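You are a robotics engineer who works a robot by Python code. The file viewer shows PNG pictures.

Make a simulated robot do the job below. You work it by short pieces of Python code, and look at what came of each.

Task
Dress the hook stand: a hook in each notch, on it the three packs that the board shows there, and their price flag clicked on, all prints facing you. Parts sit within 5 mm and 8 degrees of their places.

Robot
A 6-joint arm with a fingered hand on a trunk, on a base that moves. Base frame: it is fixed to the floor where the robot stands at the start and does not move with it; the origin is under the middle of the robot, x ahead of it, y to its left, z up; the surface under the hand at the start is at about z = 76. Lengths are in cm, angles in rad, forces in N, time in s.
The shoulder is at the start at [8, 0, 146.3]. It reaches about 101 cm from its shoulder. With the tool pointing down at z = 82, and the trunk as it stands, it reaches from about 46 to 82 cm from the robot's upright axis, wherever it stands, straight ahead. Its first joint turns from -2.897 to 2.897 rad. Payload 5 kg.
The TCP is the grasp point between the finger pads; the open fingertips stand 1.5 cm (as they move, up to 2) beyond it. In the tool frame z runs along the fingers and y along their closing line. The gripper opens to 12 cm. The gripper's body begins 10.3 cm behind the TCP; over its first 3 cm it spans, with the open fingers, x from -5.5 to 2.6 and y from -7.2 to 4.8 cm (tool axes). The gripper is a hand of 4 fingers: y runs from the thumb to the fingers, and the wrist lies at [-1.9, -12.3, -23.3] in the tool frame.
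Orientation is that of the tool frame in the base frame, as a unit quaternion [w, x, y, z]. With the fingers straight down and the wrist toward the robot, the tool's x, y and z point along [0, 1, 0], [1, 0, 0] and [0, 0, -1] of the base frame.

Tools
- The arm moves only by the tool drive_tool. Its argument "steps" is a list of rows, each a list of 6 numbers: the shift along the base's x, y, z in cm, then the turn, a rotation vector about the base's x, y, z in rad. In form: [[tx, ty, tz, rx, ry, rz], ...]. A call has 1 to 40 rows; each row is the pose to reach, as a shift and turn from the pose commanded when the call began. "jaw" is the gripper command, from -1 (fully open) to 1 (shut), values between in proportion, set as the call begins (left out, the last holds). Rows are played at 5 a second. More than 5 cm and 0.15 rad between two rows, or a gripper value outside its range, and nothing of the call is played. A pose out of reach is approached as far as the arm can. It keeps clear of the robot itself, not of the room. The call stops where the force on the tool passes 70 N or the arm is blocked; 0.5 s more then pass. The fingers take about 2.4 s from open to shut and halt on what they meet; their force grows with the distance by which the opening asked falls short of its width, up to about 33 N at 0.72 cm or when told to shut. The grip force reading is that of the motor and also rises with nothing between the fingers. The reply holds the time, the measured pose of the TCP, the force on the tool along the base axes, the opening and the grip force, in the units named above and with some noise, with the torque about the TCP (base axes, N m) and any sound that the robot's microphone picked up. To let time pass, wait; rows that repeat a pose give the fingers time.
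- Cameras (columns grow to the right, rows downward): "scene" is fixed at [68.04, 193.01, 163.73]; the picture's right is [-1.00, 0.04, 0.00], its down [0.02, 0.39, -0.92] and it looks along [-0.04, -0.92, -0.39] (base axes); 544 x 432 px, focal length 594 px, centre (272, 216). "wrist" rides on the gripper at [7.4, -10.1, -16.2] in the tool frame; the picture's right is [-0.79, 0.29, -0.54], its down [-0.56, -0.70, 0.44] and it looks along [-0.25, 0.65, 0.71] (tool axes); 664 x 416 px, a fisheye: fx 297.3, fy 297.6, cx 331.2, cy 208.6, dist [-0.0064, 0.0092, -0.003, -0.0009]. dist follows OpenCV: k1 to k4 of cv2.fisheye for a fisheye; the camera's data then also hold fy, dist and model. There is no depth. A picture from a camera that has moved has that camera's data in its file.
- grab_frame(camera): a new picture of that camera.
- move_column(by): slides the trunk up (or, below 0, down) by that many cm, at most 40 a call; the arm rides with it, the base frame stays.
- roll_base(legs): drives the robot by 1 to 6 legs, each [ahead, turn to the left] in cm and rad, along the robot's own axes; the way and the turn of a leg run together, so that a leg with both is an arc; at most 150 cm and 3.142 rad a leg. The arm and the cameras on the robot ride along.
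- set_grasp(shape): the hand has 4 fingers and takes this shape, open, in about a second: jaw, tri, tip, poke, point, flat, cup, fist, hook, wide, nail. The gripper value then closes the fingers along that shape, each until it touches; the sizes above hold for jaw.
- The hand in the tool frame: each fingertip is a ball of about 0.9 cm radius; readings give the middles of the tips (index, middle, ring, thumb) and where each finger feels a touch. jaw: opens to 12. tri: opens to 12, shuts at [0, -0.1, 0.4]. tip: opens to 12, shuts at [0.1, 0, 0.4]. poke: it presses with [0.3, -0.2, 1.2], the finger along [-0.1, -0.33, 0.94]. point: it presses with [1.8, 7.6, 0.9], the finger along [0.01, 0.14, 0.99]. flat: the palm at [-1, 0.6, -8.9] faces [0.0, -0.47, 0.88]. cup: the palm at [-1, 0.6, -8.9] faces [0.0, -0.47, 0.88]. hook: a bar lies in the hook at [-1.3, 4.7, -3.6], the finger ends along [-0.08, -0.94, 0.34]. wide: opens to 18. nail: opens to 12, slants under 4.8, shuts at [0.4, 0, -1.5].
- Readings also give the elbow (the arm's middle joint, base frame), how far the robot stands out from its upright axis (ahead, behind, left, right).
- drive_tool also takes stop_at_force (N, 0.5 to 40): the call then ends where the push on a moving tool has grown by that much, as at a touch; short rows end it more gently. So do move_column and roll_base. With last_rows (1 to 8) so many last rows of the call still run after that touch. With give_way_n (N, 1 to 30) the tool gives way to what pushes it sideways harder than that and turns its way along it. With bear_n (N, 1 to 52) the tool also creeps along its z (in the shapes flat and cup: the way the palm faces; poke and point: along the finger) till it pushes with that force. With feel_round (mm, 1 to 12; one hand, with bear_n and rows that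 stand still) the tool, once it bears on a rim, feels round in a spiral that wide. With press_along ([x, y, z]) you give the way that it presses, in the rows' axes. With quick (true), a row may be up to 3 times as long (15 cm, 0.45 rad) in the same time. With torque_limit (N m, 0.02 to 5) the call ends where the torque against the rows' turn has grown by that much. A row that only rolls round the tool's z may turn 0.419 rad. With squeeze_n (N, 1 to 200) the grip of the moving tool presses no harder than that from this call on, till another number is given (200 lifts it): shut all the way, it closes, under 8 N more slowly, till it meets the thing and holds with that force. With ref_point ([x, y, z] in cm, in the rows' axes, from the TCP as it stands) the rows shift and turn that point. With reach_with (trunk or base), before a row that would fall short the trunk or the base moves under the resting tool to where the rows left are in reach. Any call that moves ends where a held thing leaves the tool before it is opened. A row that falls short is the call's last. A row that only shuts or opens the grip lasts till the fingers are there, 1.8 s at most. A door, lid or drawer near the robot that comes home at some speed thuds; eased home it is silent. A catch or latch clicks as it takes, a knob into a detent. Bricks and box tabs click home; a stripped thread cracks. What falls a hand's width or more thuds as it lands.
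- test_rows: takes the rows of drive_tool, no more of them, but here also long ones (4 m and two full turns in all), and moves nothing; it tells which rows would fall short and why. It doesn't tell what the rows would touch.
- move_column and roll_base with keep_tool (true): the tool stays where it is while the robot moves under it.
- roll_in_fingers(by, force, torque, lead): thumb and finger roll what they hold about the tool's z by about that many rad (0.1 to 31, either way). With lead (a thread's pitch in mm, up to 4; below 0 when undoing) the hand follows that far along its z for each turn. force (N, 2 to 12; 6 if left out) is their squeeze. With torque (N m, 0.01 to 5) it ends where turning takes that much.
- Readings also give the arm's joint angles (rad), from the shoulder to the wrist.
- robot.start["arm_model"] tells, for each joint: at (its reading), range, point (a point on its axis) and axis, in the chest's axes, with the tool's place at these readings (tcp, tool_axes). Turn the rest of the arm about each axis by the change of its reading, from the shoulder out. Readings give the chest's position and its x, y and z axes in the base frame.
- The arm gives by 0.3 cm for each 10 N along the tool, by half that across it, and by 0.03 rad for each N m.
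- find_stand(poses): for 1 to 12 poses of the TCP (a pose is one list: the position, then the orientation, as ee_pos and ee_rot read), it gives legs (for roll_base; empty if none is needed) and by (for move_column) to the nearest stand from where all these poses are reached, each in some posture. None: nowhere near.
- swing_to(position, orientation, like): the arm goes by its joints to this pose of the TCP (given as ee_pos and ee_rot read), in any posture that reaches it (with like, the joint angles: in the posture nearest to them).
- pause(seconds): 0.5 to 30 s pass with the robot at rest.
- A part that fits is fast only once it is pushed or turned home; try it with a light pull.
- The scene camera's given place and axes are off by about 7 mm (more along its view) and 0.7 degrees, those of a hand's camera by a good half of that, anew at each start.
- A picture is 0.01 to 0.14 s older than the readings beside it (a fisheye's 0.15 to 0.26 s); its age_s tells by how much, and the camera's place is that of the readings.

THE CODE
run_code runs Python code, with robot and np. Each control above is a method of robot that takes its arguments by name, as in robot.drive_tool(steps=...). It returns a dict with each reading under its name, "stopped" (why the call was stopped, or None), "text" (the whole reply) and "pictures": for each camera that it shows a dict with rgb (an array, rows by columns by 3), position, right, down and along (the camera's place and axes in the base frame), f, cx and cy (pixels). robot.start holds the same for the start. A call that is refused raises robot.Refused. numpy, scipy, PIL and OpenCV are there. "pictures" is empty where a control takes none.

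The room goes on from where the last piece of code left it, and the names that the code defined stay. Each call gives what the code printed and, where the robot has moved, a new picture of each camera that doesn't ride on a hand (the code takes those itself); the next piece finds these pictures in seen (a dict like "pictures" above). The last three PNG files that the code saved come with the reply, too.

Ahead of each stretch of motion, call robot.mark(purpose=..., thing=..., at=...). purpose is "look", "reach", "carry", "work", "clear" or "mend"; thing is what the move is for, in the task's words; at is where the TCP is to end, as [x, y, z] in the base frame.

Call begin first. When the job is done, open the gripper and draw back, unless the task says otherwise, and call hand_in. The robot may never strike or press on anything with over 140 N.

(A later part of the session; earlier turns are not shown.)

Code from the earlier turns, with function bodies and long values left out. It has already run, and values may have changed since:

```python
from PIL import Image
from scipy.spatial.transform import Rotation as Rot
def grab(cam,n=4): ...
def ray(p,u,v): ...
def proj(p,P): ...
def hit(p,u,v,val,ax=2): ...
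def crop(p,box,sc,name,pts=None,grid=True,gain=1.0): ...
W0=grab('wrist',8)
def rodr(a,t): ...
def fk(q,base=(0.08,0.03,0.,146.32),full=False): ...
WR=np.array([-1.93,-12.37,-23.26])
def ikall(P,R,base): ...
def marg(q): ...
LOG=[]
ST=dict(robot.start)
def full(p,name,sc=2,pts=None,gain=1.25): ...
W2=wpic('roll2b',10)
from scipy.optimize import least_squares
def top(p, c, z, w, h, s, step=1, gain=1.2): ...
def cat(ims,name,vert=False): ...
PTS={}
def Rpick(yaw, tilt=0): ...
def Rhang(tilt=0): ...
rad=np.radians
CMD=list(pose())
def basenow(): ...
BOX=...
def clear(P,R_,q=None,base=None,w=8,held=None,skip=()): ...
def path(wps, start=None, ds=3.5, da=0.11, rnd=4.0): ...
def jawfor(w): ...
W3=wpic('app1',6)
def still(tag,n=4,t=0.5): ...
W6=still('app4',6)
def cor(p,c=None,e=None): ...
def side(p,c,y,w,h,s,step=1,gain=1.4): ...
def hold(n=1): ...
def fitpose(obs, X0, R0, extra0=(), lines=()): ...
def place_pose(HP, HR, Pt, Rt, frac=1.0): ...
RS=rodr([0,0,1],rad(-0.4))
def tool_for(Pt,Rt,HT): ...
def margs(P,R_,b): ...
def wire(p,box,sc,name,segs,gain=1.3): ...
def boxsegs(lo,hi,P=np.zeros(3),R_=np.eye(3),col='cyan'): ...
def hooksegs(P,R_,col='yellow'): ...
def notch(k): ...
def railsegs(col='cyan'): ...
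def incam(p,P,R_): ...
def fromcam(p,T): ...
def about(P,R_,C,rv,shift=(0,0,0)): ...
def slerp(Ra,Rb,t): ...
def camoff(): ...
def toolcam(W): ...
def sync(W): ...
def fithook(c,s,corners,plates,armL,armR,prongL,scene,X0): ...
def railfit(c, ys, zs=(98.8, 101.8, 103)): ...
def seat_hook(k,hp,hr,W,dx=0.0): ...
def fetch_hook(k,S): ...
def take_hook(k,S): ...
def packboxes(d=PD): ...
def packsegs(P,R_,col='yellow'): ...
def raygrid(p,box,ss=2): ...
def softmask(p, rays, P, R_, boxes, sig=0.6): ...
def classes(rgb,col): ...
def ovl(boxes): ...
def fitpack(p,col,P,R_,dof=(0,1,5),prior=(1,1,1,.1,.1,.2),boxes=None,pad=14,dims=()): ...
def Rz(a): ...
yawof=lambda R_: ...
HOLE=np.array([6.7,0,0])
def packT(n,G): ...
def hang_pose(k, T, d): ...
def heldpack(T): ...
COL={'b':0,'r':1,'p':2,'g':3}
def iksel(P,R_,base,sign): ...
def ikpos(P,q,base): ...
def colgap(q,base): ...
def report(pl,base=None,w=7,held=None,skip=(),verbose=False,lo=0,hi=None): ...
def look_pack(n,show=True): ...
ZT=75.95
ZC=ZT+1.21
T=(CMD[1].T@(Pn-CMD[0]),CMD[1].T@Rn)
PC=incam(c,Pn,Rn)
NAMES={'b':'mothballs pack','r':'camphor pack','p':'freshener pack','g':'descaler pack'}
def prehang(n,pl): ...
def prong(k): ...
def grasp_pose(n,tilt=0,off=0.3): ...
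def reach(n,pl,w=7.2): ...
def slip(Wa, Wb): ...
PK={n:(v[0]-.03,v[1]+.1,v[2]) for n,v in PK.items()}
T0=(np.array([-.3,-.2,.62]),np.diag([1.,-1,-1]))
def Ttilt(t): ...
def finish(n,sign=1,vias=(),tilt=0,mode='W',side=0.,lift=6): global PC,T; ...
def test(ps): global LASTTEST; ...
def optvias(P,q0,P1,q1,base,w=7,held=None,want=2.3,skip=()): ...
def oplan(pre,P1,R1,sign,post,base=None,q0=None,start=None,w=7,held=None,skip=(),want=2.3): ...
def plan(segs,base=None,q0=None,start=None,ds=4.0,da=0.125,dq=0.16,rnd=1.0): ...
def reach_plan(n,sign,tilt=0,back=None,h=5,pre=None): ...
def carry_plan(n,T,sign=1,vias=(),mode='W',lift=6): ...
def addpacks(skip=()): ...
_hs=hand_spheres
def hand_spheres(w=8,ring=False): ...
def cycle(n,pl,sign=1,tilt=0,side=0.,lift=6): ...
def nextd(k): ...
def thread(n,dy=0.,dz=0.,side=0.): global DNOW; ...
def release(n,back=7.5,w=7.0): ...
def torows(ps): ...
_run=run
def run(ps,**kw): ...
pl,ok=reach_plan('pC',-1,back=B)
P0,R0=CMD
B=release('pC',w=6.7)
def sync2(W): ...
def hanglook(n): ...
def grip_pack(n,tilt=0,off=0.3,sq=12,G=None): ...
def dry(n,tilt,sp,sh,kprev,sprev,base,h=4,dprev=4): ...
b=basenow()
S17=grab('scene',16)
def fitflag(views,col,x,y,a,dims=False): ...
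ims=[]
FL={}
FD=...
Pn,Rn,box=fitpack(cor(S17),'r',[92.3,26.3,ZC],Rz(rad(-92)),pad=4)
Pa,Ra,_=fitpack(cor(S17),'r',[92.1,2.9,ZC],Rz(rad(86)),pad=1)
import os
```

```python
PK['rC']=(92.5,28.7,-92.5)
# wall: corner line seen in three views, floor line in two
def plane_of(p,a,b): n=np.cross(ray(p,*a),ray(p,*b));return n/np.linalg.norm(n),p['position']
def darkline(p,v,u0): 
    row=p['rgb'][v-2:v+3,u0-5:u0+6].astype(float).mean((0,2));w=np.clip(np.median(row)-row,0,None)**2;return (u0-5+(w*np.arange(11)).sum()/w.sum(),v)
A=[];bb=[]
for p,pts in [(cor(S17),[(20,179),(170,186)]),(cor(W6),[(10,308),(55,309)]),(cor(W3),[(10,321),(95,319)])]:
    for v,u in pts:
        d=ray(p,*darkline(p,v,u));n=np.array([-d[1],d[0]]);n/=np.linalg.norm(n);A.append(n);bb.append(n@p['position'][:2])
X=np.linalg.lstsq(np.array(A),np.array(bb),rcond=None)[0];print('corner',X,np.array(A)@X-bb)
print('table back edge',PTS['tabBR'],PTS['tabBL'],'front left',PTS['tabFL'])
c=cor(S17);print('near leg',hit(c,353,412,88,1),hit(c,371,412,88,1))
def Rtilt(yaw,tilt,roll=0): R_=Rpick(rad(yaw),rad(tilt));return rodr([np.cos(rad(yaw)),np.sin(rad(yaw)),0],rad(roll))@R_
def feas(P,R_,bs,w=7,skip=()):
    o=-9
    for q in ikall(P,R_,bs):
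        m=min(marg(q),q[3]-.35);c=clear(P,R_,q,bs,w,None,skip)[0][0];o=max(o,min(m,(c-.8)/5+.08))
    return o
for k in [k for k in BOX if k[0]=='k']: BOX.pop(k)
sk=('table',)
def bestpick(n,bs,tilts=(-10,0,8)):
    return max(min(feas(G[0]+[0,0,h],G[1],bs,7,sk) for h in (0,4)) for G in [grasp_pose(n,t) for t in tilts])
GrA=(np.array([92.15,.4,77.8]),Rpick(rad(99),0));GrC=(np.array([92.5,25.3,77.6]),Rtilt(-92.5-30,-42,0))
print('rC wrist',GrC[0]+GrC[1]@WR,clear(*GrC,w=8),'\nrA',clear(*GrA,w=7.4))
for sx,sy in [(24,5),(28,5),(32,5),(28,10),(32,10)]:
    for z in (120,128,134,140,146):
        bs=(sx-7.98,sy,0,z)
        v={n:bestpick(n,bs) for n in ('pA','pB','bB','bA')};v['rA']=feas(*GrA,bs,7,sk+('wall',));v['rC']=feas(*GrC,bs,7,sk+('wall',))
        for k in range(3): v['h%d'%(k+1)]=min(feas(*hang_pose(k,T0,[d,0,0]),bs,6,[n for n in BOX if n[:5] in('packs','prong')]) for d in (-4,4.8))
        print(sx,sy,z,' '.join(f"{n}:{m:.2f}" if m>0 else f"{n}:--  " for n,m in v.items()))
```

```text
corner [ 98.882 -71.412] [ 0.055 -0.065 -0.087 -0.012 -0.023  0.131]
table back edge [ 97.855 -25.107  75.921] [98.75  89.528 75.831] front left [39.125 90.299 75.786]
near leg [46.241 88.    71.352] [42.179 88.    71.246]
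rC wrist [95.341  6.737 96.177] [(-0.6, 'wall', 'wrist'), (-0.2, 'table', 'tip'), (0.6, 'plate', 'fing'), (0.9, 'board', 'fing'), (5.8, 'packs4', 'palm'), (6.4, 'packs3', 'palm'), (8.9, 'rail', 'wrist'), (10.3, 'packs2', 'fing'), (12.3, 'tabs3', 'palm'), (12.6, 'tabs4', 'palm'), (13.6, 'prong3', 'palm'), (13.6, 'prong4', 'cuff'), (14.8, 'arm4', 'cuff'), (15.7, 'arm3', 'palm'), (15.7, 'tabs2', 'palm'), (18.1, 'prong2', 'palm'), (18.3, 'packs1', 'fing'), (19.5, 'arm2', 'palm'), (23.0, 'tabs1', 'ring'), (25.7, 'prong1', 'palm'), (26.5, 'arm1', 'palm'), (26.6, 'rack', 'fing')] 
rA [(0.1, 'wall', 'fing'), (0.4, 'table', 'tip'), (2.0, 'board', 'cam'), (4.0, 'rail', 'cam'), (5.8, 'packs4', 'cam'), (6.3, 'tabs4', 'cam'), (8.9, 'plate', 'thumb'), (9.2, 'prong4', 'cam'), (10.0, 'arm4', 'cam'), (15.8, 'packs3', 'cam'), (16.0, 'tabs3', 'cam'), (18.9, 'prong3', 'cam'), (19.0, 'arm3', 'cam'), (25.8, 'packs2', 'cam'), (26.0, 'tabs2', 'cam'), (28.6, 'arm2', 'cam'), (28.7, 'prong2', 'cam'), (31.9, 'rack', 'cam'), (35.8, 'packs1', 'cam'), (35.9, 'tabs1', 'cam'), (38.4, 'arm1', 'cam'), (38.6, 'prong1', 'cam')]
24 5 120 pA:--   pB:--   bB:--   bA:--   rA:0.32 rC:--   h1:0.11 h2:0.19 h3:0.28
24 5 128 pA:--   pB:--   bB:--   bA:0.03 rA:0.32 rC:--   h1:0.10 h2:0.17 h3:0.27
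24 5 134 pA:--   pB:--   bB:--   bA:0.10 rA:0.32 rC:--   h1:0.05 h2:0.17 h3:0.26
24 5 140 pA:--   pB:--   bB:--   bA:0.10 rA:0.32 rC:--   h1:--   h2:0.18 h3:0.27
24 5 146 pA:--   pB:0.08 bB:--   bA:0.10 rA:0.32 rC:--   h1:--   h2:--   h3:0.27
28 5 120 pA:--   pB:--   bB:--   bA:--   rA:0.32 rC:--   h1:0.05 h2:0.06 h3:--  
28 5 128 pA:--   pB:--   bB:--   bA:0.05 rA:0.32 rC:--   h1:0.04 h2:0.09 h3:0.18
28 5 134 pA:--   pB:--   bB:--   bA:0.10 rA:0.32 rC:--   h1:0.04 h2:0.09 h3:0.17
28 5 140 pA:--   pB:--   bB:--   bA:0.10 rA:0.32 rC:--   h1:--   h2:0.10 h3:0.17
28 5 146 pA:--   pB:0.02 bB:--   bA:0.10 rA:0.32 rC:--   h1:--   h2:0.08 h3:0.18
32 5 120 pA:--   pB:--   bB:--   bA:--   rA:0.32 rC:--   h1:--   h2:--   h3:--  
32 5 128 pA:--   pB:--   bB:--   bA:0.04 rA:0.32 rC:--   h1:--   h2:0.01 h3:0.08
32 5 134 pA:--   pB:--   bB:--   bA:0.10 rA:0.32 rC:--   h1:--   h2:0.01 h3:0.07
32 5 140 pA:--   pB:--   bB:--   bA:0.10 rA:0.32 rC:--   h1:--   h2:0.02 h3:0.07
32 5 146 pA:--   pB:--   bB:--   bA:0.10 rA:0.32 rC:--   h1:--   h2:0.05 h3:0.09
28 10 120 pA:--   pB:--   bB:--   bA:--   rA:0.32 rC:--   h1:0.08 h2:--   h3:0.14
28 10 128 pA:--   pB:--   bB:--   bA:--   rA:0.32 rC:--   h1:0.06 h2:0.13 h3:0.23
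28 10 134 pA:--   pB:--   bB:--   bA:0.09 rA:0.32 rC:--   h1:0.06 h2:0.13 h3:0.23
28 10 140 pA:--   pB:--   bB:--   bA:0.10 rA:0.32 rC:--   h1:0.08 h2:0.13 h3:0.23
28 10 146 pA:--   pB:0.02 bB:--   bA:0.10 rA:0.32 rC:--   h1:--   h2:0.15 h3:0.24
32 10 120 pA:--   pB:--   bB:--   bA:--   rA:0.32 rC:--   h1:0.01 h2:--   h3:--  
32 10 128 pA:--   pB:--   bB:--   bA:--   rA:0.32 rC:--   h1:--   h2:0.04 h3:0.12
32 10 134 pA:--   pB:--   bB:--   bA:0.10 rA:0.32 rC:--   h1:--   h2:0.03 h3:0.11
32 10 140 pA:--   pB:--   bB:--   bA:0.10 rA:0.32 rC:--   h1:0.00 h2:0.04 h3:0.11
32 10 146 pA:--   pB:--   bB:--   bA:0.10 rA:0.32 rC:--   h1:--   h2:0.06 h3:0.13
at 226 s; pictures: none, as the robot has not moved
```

```python
import inspect
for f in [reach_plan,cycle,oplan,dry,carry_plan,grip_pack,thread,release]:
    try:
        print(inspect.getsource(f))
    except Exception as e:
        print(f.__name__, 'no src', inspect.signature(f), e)
print(CMD, B, basenow())
print(PK); print(FL); print(list(BOX.keys()))
p=grab('scene',3)
full(p,'a.png') if False else None
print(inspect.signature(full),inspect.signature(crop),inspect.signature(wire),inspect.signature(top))
```

```text
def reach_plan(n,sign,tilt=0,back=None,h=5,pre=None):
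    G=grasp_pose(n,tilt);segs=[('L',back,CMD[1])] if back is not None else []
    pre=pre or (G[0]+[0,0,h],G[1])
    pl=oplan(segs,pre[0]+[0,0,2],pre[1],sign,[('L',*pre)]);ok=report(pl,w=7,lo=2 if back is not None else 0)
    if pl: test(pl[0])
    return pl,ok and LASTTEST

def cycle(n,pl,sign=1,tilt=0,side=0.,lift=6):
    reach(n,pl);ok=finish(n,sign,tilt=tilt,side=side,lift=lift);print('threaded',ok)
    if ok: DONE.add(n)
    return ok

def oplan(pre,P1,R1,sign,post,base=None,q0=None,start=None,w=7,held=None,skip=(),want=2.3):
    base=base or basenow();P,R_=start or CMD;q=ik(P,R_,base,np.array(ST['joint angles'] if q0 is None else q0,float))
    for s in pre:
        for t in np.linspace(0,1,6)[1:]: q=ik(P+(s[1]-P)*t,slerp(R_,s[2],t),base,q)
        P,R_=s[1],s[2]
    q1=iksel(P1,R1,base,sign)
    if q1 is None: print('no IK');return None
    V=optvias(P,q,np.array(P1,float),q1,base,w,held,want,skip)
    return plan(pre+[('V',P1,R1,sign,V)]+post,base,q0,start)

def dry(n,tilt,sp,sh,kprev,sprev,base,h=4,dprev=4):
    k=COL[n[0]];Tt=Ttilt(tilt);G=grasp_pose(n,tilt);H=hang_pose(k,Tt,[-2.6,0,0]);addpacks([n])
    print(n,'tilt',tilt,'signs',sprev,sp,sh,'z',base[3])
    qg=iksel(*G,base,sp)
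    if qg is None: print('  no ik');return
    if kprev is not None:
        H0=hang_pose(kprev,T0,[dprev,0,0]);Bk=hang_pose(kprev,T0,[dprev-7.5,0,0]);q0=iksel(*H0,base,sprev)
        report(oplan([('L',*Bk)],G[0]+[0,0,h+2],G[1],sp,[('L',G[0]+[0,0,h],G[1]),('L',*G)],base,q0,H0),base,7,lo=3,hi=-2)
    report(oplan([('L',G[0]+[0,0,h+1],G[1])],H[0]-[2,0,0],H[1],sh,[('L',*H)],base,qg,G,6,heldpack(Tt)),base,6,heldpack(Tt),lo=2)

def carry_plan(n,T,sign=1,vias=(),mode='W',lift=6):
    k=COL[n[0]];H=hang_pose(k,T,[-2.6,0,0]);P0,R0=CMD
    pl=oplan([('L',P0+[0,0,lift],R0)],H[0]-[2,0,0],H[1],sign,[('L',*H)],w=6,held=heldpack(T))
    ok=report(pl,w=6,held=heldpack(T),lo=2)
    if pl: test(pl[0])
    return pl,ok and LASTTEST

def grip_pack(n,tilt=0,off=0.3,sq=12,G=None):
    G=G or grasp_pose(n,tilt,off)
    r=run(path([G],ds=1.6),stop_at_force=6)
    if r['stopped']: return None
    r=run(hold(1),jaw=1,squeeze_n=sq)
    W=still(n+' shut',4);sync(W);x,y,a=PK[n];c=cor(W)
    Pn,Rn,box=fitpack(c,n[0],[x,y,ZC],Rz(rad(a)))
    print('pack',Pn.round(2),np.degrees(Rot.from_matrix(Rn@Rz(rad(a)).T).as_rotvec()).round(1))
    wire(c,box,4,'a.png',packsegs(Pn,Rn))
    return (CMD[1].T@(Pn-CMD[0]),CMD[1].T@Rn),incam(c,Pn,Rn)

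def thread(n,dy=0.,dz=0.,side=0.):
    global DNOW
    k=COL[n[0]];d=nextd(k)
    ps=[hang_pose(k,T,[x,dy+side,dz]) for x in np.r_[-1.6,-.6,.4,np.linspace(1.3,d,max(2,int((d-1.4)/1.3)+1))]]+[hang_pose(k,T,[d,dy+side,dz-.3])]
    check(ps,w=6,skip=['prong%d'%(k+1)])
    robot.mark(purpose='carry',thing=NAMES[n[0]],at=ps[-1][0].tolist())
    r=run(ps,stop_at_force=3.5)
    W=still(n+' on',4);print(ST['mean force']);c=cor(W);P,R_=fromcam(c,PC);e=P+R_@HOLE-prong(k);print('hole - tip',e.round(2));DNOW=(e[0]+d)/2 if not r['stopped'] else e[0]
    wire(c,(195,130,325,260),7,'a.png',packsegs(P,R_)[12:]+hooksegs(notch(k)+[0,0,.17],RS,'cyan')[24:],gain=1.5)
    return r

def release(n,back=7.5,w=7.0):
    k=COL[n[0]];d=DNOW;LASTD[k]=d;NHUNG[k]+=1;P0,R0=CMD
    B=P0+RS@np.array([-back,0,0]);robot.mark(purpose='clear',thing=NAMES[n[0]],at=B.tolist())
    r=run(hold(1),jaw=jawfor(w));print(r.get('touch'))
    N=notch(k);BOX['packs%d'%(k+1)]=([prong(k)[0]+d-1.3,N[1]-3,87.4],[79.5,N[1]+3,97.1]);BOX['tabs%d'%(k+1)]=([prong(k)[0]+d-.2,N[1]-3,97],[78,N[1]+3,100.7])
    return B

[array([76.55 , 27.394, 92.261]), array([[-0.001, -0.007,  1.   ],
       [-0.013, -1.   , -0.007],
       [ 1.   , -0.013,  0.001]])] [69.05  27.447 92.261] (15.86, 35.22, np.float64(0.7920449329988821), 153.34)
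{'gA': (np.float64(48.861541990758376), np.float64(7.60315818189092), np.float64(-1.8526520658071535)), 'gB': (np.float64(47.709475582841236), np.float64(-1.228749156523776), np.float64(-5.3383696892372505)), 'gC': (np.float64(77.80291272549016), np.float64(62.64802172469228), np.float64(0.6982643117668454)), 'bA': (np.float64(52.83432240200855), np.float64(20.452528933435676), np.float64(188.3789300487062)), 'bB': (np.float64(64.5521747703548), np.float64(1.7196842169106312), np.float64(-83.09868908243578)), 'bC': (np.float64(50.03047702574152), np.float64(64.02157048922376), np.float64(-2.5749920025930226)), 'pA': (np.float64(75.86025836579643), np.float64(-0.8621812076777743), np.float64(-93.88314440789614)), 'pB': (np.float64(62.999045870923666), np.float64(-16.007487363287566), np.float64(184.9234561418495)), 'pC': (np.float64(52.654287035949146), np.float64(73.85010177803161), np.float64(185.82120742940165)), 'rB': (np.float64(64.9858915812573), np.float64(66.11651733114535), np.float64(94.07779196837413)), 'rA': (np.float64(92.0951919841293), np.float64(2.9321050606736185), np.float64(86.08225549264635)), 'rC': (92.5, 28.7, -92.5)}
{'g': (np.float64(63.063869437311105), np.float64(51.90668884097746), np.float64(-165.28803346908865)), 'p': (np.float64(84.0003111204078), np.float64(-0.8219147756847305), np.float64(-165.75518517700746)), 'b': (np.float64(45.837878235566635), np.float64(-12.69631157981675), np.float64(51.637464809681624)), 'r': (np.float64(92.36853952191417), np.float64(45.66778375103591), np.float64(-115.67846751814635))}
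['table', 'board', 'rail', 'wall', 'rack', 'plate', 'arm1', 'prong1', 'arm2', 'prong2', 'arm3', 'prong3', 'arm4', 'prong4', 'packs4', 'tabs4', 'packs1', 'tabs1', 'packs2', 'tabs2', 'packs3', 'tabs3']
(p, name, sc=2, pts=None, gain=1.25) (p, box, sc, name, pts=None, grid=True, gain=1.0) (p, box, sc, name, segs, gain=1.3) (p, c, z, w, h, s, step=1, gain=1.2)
at 226 s; pictures: none, as the robot has not moved
```

```python
print(BOX)
full(p,'a.png',sc=2)
```

```text
{'table': ([38, -26, 71], [99.5, 91, 75.95]), 'board': ([81.9, 10, 75.55], [83.2, 54.1, 115]), 'rail': ([78.3, 11, 99], [82.5, 53.5, 103.3]), 'wall': ([99.5, -100, 0], [120, 200, 250]), 'rack': ([51.4, 28.3, 75.55], [57.7, 53, 81.7]), 'plate': ([68.6, 9.3, 75.3], [86.5, 55.6, 76.2]), 'arm1': ([np.float64(68.18471890446942), np.float64(46.29963446058092), 101.8], [np.float64(78.68471890446942), np.float64(48.29963446058092), 103.1]), 'prong1': ([np.float64(70.08471890446943), np.float64(46.89963446058092), 99], [np.float64(78.68471890446942), np.float64(47.69963446058092), 99.5]), 'arm2': ([np.float64(68.11490630148981), np.float64(36.29987815352697), 101.8], [np.float64(78.61490630148981), np.float64(38.29987815352697), 103.1]), 'prong2': ([np.float64(70.01490630148982), np.float64(36.89987815352697), 99], [np.float64(78.61490630148981), np.float64(37.69987815352697), 99.5]), 'arm3': ([np.float64(68.04509369851019), np.float64(26.300121846473022), 101.8], [np.float64(78.54509369851019), np.float64(28.300121846473022), 103.1]), 'prong3': ([np.float64(69.94509369851019), np.float64(26.900121846473024), 99], [np.float64(78.54509369851019), np.float64(27.70012184647302), 99.5]), 'arm4': ([np.float64(67.97528109553058), np.float64(16.300365539419076), 101.8], [np.float64(78.47528109553058), np.float64(18.300365539419076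), 103.1]), 'prong4': ([np.float64(69.87528109553058), np.float64(16.900365539419077), 99], [np.float64(78.47528109553058), np.float64(17.700365539419074), 99.5]), 'packs4': ([np.float64(73.42548945299944), np.float64(14.300365539419076), 87.4], [79.5, np.float64(20.300365539419076), 97.1]), 'tabs4': ([np.float64(74.52548945299944), np.float64(14.300365539419076), 97], [78, np.float64(20.300365539419076), 100.7]), 'packs1': ([np.float64(76.18492726193828), np.float64(44.29963446058092), 87.4], [79.5, np.float64(50.29963446058092), 97.1]), 'tabs1': ([np.float64(77.28492726193828), np.float64(44.29963446058092), 97], [78, np.float64(50.29963446058092), 100.7]), 'packs2': ([np.float64(76.0151146589587), np.float64(34.29987815352697), 87.4], [79.5, np.float64(40.29987815352697), 97.1]), 'tabs2': ([np.float64(77.11511465895869), np.float64(34.29987815352697), 97], [78, np.float64(40.29987815352697), 100.7]), 'packs3': ([np.float64(76.02966193184976), np.float64(24.300121846473022), 87.4], [79.5, np.float64(30.300121846473022), 97.1]), 'tabs3': ([np.float64(77.12966193184975), np.float64(24.300121846473022), 97], [78, np.float64(30.300121846473022), 100.7])}
at 226 s; pictures: a.png
```

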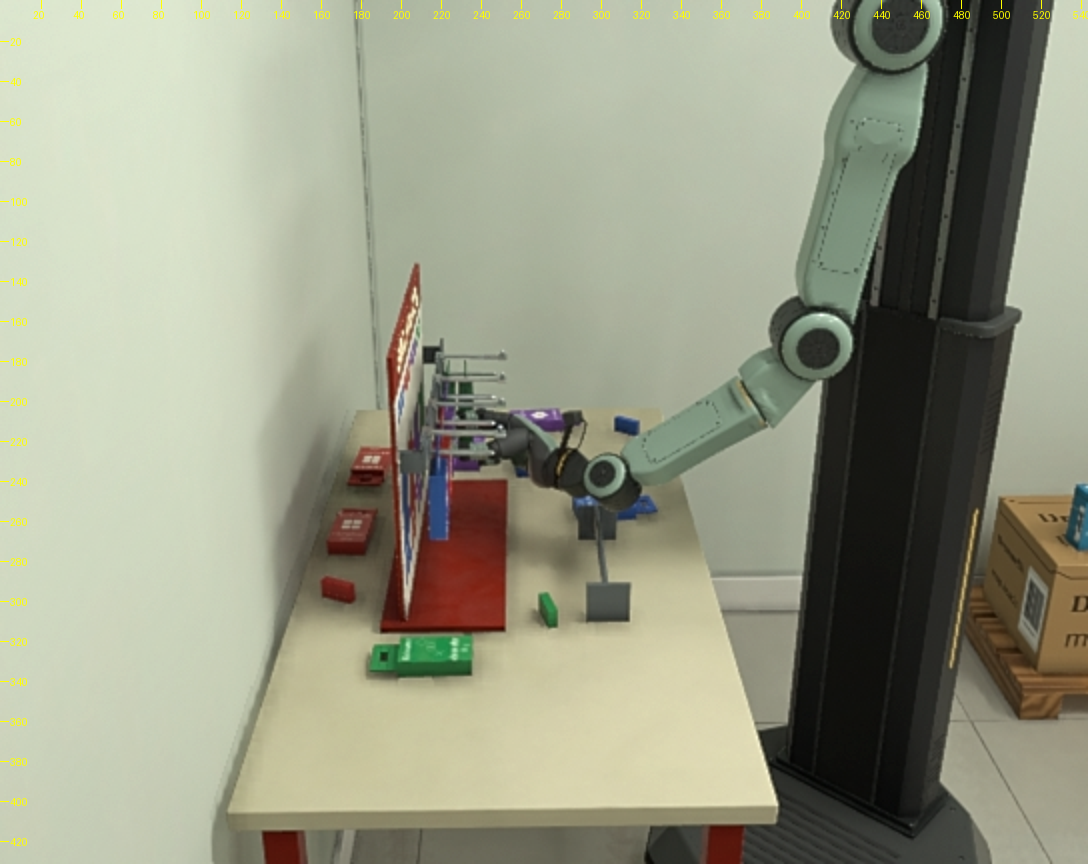

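```python
addpacks(['bA']); pl,ok=reach_plan('bA',-1,back=B,h=3.5); print(ok)
report(pl,w=7,verbose=True)
full(LOG[55],'a.png',sc=2)
```

```text
36 rows len 27 rot 4.0; margin (0.1, 'j', 5, 'row', 34) clear (1.7, 'rack', 'fing', 35) col 6.1 q [ 1.54  0.28  1.09  0.41 -1.87 -2.44]
test: would fall short: row 11 (row 11: the arm can't take that pose from this posture; short by 0.3 cm and 0.052 rad; another posture of the arm reaches the last pose; with reach_with the robot looks for a place from which the rows are in reach)
fingertips at the last pose, as now bent (base frame): [[50.9, 24.8, 81.1], [53.1, 25.1, 81.1], [55.9, 20.5, 88.2], [53.2, 16.4, 81.2]]
False
0 [74.6 27.4 92.2] [0.83 0.   0.98 0.91 0.82 0.87] (0.7, 'packs3', 'tip') toolz [ 1. -0.  0.]
1 [71.1 27.4 92.1] [ 0.84 -0.09  1.08  0.91  0.8   0.85] (2.3, 'packs4', 'tip') toolz [ 1. -0. -0.]
2 [69.  27.2 92. ] [ 0.86 -0.16  1.17  0.9   0.75  0.78] (3.7, 'packs4', 'tip') toolz [ 1.   0.  -0.1]
3 [68.1 27.  91.7] [ 0.91 -0.2   1.25  0.88  0.66  0.67] (4.2, 'packs4', 'tip') toolz [ 1.   0.  -0.2]
4 [67.5 26.7 91.4] [ 0.96 -0.24  1.32  0.86  0.56  0.55] (4.4, 'packs4', 'tip') toolz [ 1.   0.1 -0.2]
5 [66.9 26.5 91.1] [ 1.01 -0.27  1.38  0.85  0.46  0.44] (4.6, 'packs4', 'tip') toolz [ 0.9  0.1 -0.3]
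6 [66.4 26.2 90.8] [ 1.06 -0.29  1.43  0.83  0.36  0.32] (4.9, 'packs4', 'tip') toolz [ 0.9  0.1 -0.4]
7 [65.8 26.  90.5] [ 1.11 -0.31  1.49  0.81  0.26  0.21] (5.1, 'packs4', 'tip') toolz [ 0.9  0.1 -0.5]
8 [65.2 25.7 90.2] [ 1.15 -0.33  1.53  0.79  0.17  0.09] (5.3, 'packs4', 'tip') toolz [ 0.8  0.1 -0.6]
9 [64.6 25.5 89.9] [ 1.2  -0.34  1.57  0.78  0.08 -0.02] (5.6, 'packs4', 'tip') toolz [ 0.8  0.1 -0.6]
10 [64.1 25.2 89.7] [ 1.24 -0.34  1.61  0.76 -0.02 -0.13] (5.8, 'packs4', 'tip') toolz [ 0.7  0.1 -0.7]
11 [63.5 25.  89.4] [ 1.28 -0.35  1.64  0.74 -0.11 -0.24] (5.6, 'rack', 'tip') toolz [ 0.6  0.1 -0.8]
12 [63.  24.7 89.1] [ 1.32 -0.35  1.67  0.73 -0.2  -0.34] (5.0, 'rack', 'tip') toolz [ 0.6  0.  -0.8]
13 [62.5 24.5 88.8] [ 1.35 -0.34  1.7   0.71 -0.29 -0.45] (4.5, 'rack', 'tip') toolz [ 0.5  0.  -0.8]
14 [61.9 24.2 88.6] [ 1.38 -0.34  1.72  0.7  -0.37 -0.55] (4.3, 'rack', 'tip') toolz [ 0.5 -0.  -0.9]
15 [61.4 24.  88.3] [ 1.4  -0.33  1.74  0.68 -0.46 -0.66] (4.4, 'rack', 'tip') toolz [ 0.4 -0.  -0.9]
16 [60.9 23.7 88. ] [ 1.43 -0.32  1.75  0.67 -0.55 -0.76] (4.7, 'rack', 'tip') toolz [ 0.4 -0.1 -0.9]
17 [60.4 23.5 87.8] [ 1.45 -0.3   1.77  0.65 -0.63 -0.86] (5.1, 'rack', 'tip') toolz [ 0.3 -0.1 -0.9]
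18 [59.9 23.2 87.6] [ 1.46 -0.29  1.77  0.64 -0.71 -0.96] (5.6, 'rack', 'tip') toolz [ 0.3 -0.1 -1. ]
19 [59.4 23.  87.3] [ 1.48 -0.27  1.78  0.62 -0.8  -1.06] (6.2, 'rack', 'tip') toolz [ 0.2 -0.2 -1. ]
20 [58.9 22.7 87.1] [ 1.49 -0.25  1.78  0.61 -0.88 -1.15] (6.7, 'rack', 'tip') toolz [ 0.2 -0.2 -1. ]
21 [58.4 22.5 86.8] [ 1.5  -0.24  1.78  0.59 -0.96 -1.25] (7.1, 'rack', 'tip') toolz [ 0.2 -0.2 -1. ]
22 [57.9 22.3 86.6] [ 1.51 -0.21  1.78  0.58 -1.04 -1.34] (6.3, 'rack', 'tip') toolz [ 0.2 -0.2 -1. ]
23 [57.4 22.1 86.3] [ 1.52 -0.19  1.77  0.56 -1.12 -1.44] (5.4, 'rack', 'tip') toolz [ 0.1 -0.3 -1. ]
24 [57.  21.9 86.1] [ 1.52 -0.17  1.76  0.55 -1.2  -1.53] (4.6, 'rack', 'tip') toolz [ 0.1 -0.3 -0.9]
25 [56.5 21.7 85.8] [ 1.53 -0.14  1.74  0.53 -1.28 -1.63] (3.9, 'rack', 'tip') toolz [ 0.1 -0.3 -0.9]
26 [56.  21.5 85.5] [ 1.53 -0.11  1.72  0.52 -1.36 -1.72] (3.3, 'rack', 'tip') toolz [ 0.1 -0.3 -0.9]
27 [55.5 21.4 85.2] [ 1.53 -0.08  1.69  0.51 -1.43 -1.82] (2.9, 'rack', 'tip') toolz [ 0.1 -0.3 -0.9]
28 [55.1 21.2 84.9] [ 1.53 -0.05  1.66  0.49 -1.51 -1.91] (2.6, 'rack', 'fing') toolz [ 0.1 -0.3 -1. ]
29 [54.6 21.1 84.6] [ 1.54 -0.01  1.62  0.48 -1.59 -2.  ] (2.4, 'rack', 'fing') toolz [ 0.1 -0.3 -1. ]
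30 [54.1 21.  84.3] [ 1.54  0.03  1.56  0.46 -1.67 -2.09] (2.3, 'rack', 'fing') toolz [ 0.1 -0.2 -1. ]
31 [53.7 20.9 84. ] [ 1.54  0.07  1.5   0.45 -1.74 -2.18] (2.2, 'rack', 'fing') toolz [ 0.1 -0.2 -1. ]
32 [53.3 20.8 83.7] [ 1.54  0.13  1.41  0.44 -1.81 -2.27] (2.3, 'rack', 'fing') toolz [ 0.1 -0.1 -1. ]
33 [52.9 20.7 83.3] [ 1.54  0.19  1.3   0.43 -1.88 -2.35] (2.4, 'rack', 'fing') toolz [ 0.  -0.1 -1. ]
34 [52.6 20.6 82.6] [ 1.54  0.26  1.17  0.41 -1.91 -2.41] (2.2, 'rack', 'fing') toolz [ 0. -0. -1.]
35 [52.5 20.6 81.3] [ 1.54  0.28  1.09  0.41 -1.87 -2.44] (1.7, 'rack', 'fing') toolz [ 0.  0. -1.]
36 rows len 27 rot 4.0; margin (0.1, 'j', 5, 'row', 34) clear (0.7, 'packs3', 'tip', 0) col 6.1 q [ 1.54  0.28  1.09  0.41 -1.87 -2.44]
at 226 s; pictures: scene, a.png
```

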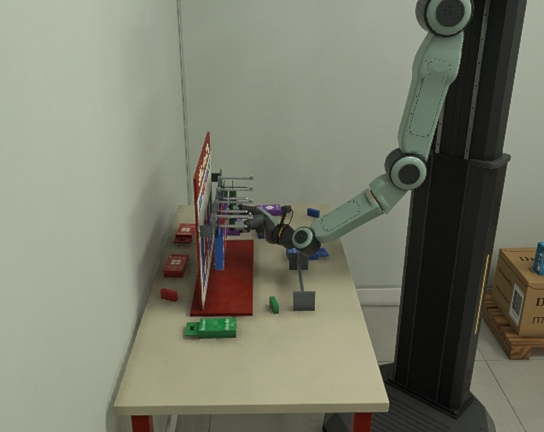

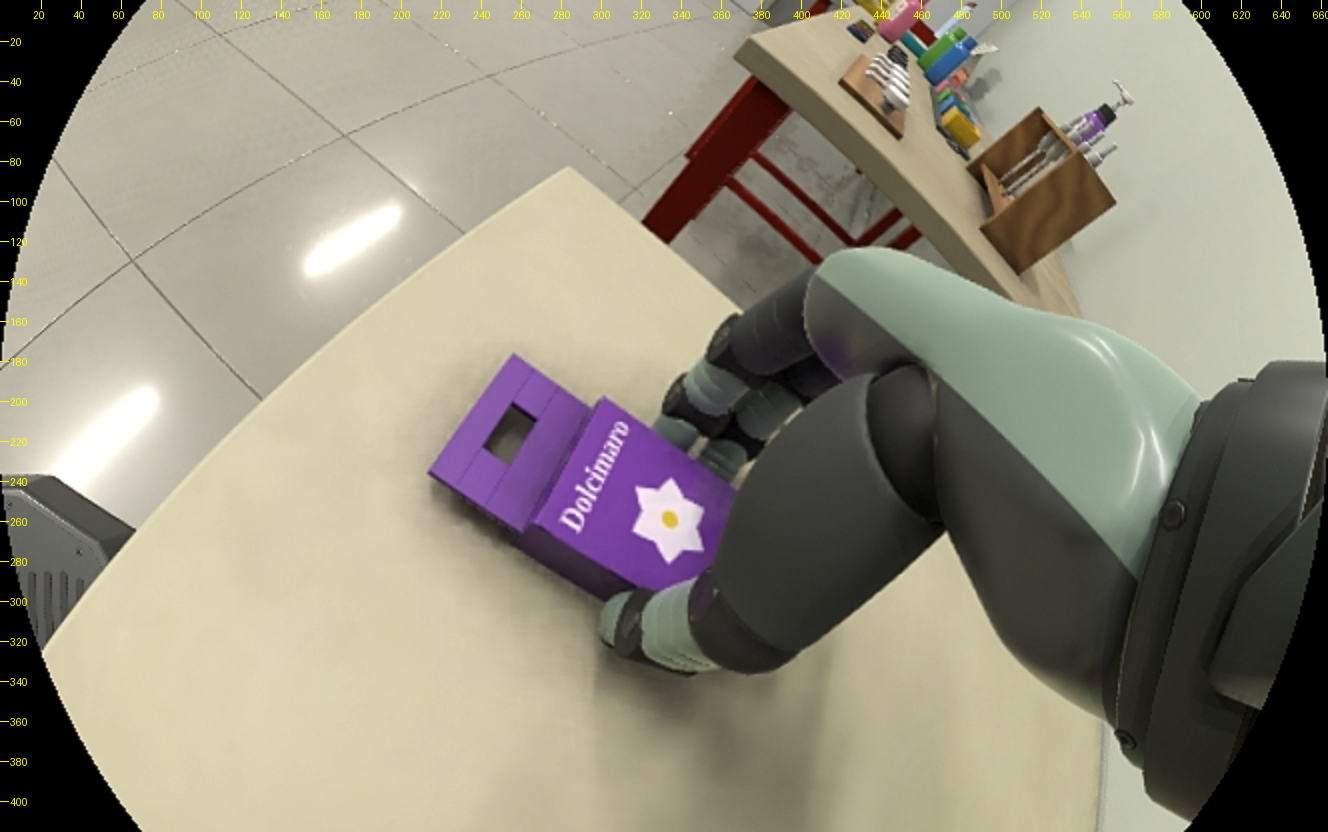

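```python
_plan0=plan
PLANKW={}
def plan(segs,base=None,q0=None,start=None,**kw):
    global LASTSEG
    LASTSEG=(segs,base,q0,start)
    return _plan0(segs,base,q0,start,**{**PLANKW,**kw})
def retest(das=(0.125,0.13,0.135,0.14,0.12,0.115,0.11,0.145)):
    a=LASTSEG
    for da in das:
        p_=_plan0(*a,da=da,dq=da*1.28)
        if len(p_[0])>40: continue
        t=robot.test_rows(steps=torows(p_[0]))['text'];i=np.argmin(np.abs(p_[1][:,5]));print(da,len(p_[0]),p_[1][i-1:i+2,5].round(3),t[:130])
        if t.startswith('every row is in reach'): return p_
pl,ok=reach_plan('bA',-1,back=B,h=3.5)
pl2=retest()
```

```text
36 rows len 27 rot 4.0; margin (0.1, 'j', 5, 'row', 34) clear (1.7, 'rack', 'fing', 35) col 6.1 q [ 1.54  0.28  1.09  0.41 -1.87 -2.44]
test: would fall short: row 11 (row 11: the arm can't take that pose from this posture; short by 0.3 cm and 0.052 rad; another posture of the arm reaches the last pose; with reach_with the robot looks for a place from which the rows are in reach)
fingertips at the last pose, as now bent (base frame): [[50.9, 24.8, 81.1], [53.1, 25.1, 81.1], [55.9, 20.5, 88.2], [53.2, 16.4, 81.2]]
0.125 36 [ 0.075 -0.017 -0.109] would fall short: row 11 (row 11: the arm can't take that pose from this posture; short by 0.3 cm and 0.052 rad; another posture o
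0.13 34 [ 0.126  0.027 -0.071] would fall short: row 11, 12, 13 (row 11: the arm can't take that pose from this posture; short by 0.7 cm and 0.122 rad; another p
0.135 33 [ 0.105  0.003 -0.098] every row is in reach
fingertips at the last pose, as now bent (base frame): [[50.9, 24.8, 81.1], [53.1, 25.1, 81.1], [55.9, 20.5,
at 226 s; pictures: scene
```

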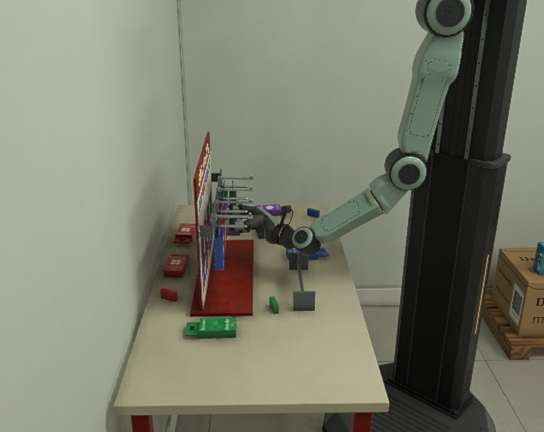

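```python
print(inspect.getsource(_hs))
for w in (7.2,6.8,6.0):
  for dz in (0,1,2):
    G=grasp_pose('bA');print(w,dz,clear(G[0]+[0,0,dz],G[1],w=w)[:3])
G=grasp_pose('bA');print(G)
for i in (42,43,37):
    print(LOG[i]['tag'])
c=cor(LOG[42]);
im=top(c,(55,24),ZT+2.4,24,24,30);print(type(im))
```

```text
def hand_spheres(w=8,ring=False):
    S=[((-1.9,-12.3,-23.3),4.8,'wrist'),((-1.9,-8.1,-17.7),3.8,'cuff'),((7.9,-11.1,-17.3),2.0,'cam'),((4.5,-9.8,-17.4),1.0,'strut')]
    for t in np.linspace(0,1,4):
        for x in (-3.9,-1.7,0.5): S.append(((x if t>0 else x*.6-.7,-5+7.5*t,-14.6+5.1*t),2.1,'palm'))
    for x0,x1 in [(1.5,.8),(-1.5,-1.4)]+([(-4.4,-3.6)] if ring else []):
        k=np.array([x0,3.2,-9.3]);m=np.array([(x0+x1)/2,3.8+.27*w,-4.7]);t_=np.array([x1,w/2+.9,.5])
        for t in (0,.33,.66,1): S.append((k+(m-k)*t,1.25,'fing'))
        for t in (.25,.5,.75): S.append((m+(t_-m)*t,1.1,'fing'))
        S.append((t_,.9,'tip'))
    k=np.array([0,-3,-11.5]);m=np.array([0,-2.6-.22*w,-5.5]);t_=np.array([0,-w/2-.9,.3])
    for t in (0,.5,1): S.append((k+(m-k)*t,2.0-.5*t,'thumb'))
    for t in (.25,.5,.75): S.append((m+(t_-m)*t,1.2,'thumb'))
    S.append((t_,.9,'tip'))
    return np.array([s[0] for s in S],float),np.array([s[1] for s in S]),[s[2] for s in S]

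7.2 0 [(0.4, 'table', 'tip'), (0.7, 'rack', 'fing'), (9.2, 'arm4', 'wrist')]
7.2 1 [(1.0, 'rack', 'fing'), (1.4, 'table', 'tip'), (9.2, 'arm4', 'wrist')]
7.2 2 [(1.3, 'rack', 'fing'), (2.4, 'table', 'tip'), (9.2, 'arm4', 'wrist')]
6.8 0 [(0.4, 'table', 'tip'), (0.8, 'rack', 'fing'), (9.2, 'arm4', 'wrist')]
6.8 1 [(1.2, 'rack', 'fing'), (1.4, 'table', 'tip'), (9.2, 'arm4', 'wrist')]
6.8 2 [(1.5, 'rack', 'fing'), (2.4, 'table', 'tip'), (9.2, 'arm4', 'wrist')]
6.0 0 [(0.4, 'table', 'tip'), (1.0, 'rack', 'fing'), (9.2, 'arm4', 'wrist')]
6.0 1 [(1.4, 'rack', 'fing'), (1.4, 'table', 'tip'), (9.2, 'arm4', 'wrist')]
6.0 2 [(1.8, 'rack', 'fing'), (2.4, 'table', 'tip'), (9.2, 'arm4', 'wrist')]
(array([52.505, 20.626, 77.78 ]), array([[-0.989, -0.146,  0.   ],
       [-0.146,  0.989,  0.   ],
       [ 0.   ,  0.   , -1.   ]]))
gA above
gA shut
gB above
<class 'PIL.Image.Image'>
at 226 s; pictures: none, as the robot has not moved
```

```python
W=reach('bA',pl2,w=6.9)
c=cor(W)
b=BOX['rack']
segs=packsegs(np.array([*PK['bA'][:2],ZC]),Rz(rad(PK['bA'][2])))+[(np.array([51.4,28.3,z]),np.array([57.7,28.3,z]),'cyan') for z in (ZT,82)]+[(np.array([x,28.3,ZT]),np.array([x,28.3,82]),'cyan') for x in (51.4,57.7)]
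print(packsegs(np.zeros(3),np.eye(3))[0])
wire(c,(150,60,450,360),4,'a.png',segs)
```

```text
ee_pos=[64.42, 25.4, 90.23] force=[-0.2, 0.5, 0.4] torque=[-0.01, -0.01, 0.01] grip_width=6.9 gripper_force=0.0  {'out of reach, approached as far as the arm can': "row 11 (row 11: the arm can't take that pose from this posture; short by 0.8 cm and 0.157 rad)", "joints allow a turn about the tool's z of": [0.0, 0.0]}
  off target [11.915  4.774  8.95 ] [ 1.063 -0.197 -2.392]
[1.22, -0.34, 0.0, 1.604, 0.997, 0.016, -0.318]
bA above pos [64.42, 25.39, 90.23] F [0.4, -0.6, 0.2] T [0.02, 0.02, 0.01] w 6.9
sync [ 0.1  -0.01 -0.17] [-0.001  0.001 -0.   ]
bA [ 52.83  20.45 188.38] -> [ 52.74  20.52 188.52]
(array([-4.7 , -2.9 , -1.22]), array([ 4.7 , -2.9 , -1.22]), 'yellow')
at 229 s; pictures: scene, a.png
```

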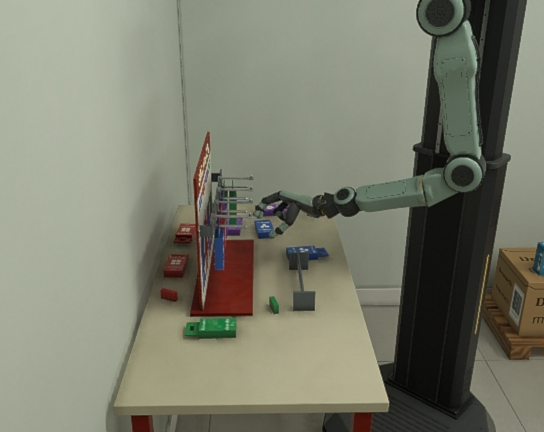

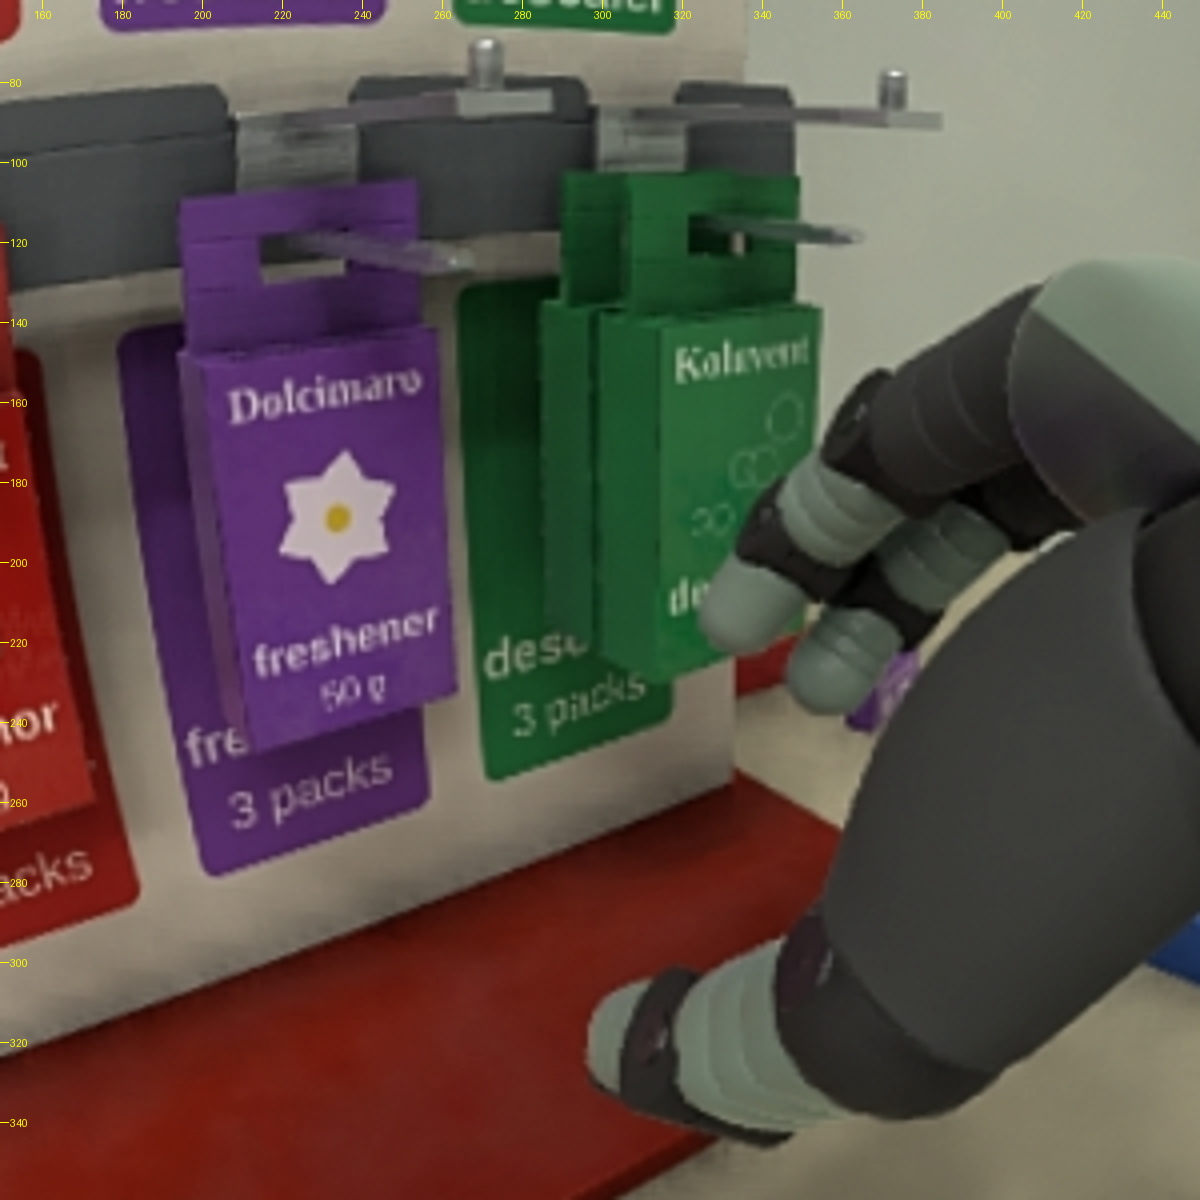

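```python
PK['bA']=(52.83,20.45,188.38)
q=np.array(ST['joint angles'],float);b=basenow();Pq,Rq=fk(q,b);print(Pq-CMD[0],Rot.from_matrix(Rq@CMD[1].T).as_rotvec())
G=grasp_pose('bA');pre=(G[0]+[0,0,3.5],G[1])
pl=oplan([],pre[0]+[0,0,2],pre[1],-1,[('L',*pre)],q0=q,start=(Pq,Rq));report(pl,w=7);print(pl[1][:4].round(3));test(pl[0])
pl2=retest()
```

```text
[-0.025 -0.037  0.055] [ 0.001 -0.    -0.001]
26 rows len 16 rot 2.9; margin (0.1, 'j', 5, 'row', 24) clear (1.7, 'rack', 'fing', 25) col 6.9 q [ 1.54  0.28  1.09  0.41 -1.87 -2.44]
[[ 1.246 -0.342  0.     1.618  0.983 -0.03  -0.368]
 [ 1.291 -0.344  0.     1.643  0.956 -0.121 -0.465]
 [ 1.332 -0.344  0.     1.666  0.929 -0.211 -0.562]
 [ 1.37  -0.341  0.     1.686  0.903 -0.3   -0.657]]
test: ok
0.125 26 [] every row is in reach
fingertips at the last pose, as now bent (base frame): [[50.7, 24.8, 80.8], [52.9, 25.1, 80.8], [55.8, 20.4,
at 229 s; pictures: scene
```

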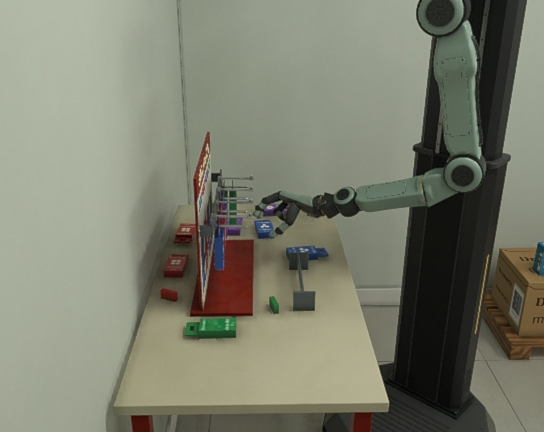

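```python
def reach(n,pl,w=7.2,G=None):
    robot.mark(purpose='reach',thing=NAMES[n[0]],at=(G or grasp_pose(n))[0].tolist());run(pl[0],jaw=jawfor(w));print(ST['joint angles'])
    if np.linalg.norm(CMD[0]-pl[0][-1][0])>.5: raise RuntimeError('reach ended early')
    return look_pack(n)
W=reach('bA',pl,w=6.9)
c=cor(W)
segs=packsegs(np.array([*PK['bA'][:2],ZC]),Rz(rad(PK['bA'][2])))+[(np.array([51.4,28.3,z]),np.array([57.7,28.3,z]),'cyan') for z in (ZT,82)]+[(np.array([x,28.3,ZT]),np.array([x,28.3,82]),'cyan') for x in (51.4,57.7)]
wire(c,(150,60,450,360),4,'a.png',segs)
```

```text
ee_pos=[52.35, 20.53, 81.26] force=[0.0, 0.2, -0.8] torque=[-0.01, -0.01, 0.01] grip_width=6.9 gripper_force=0.0  {"joints allow a turn about the tool's z of": [5.236, -0.698]}
  err [-0.15 -0.09 -0.02] [ 0.004  0.002 -0.   ]
[1.543, 0.281, 0.0, 1.086, 0.407, -1.876, -2.447]
bA above pos [52.33, 20.55, 81.28] F [0.0, 0.7, 0.7] T [0.02, -0.01, 0.03] w 6.9
sync [-0.07 -0.25  0.03] [-0.    -0.    -0.001]
bA [ 52.83  20.45 188.38] -> [ 52.73  20.5  188.02]
at 235 s; pictures: scene, a.png
```

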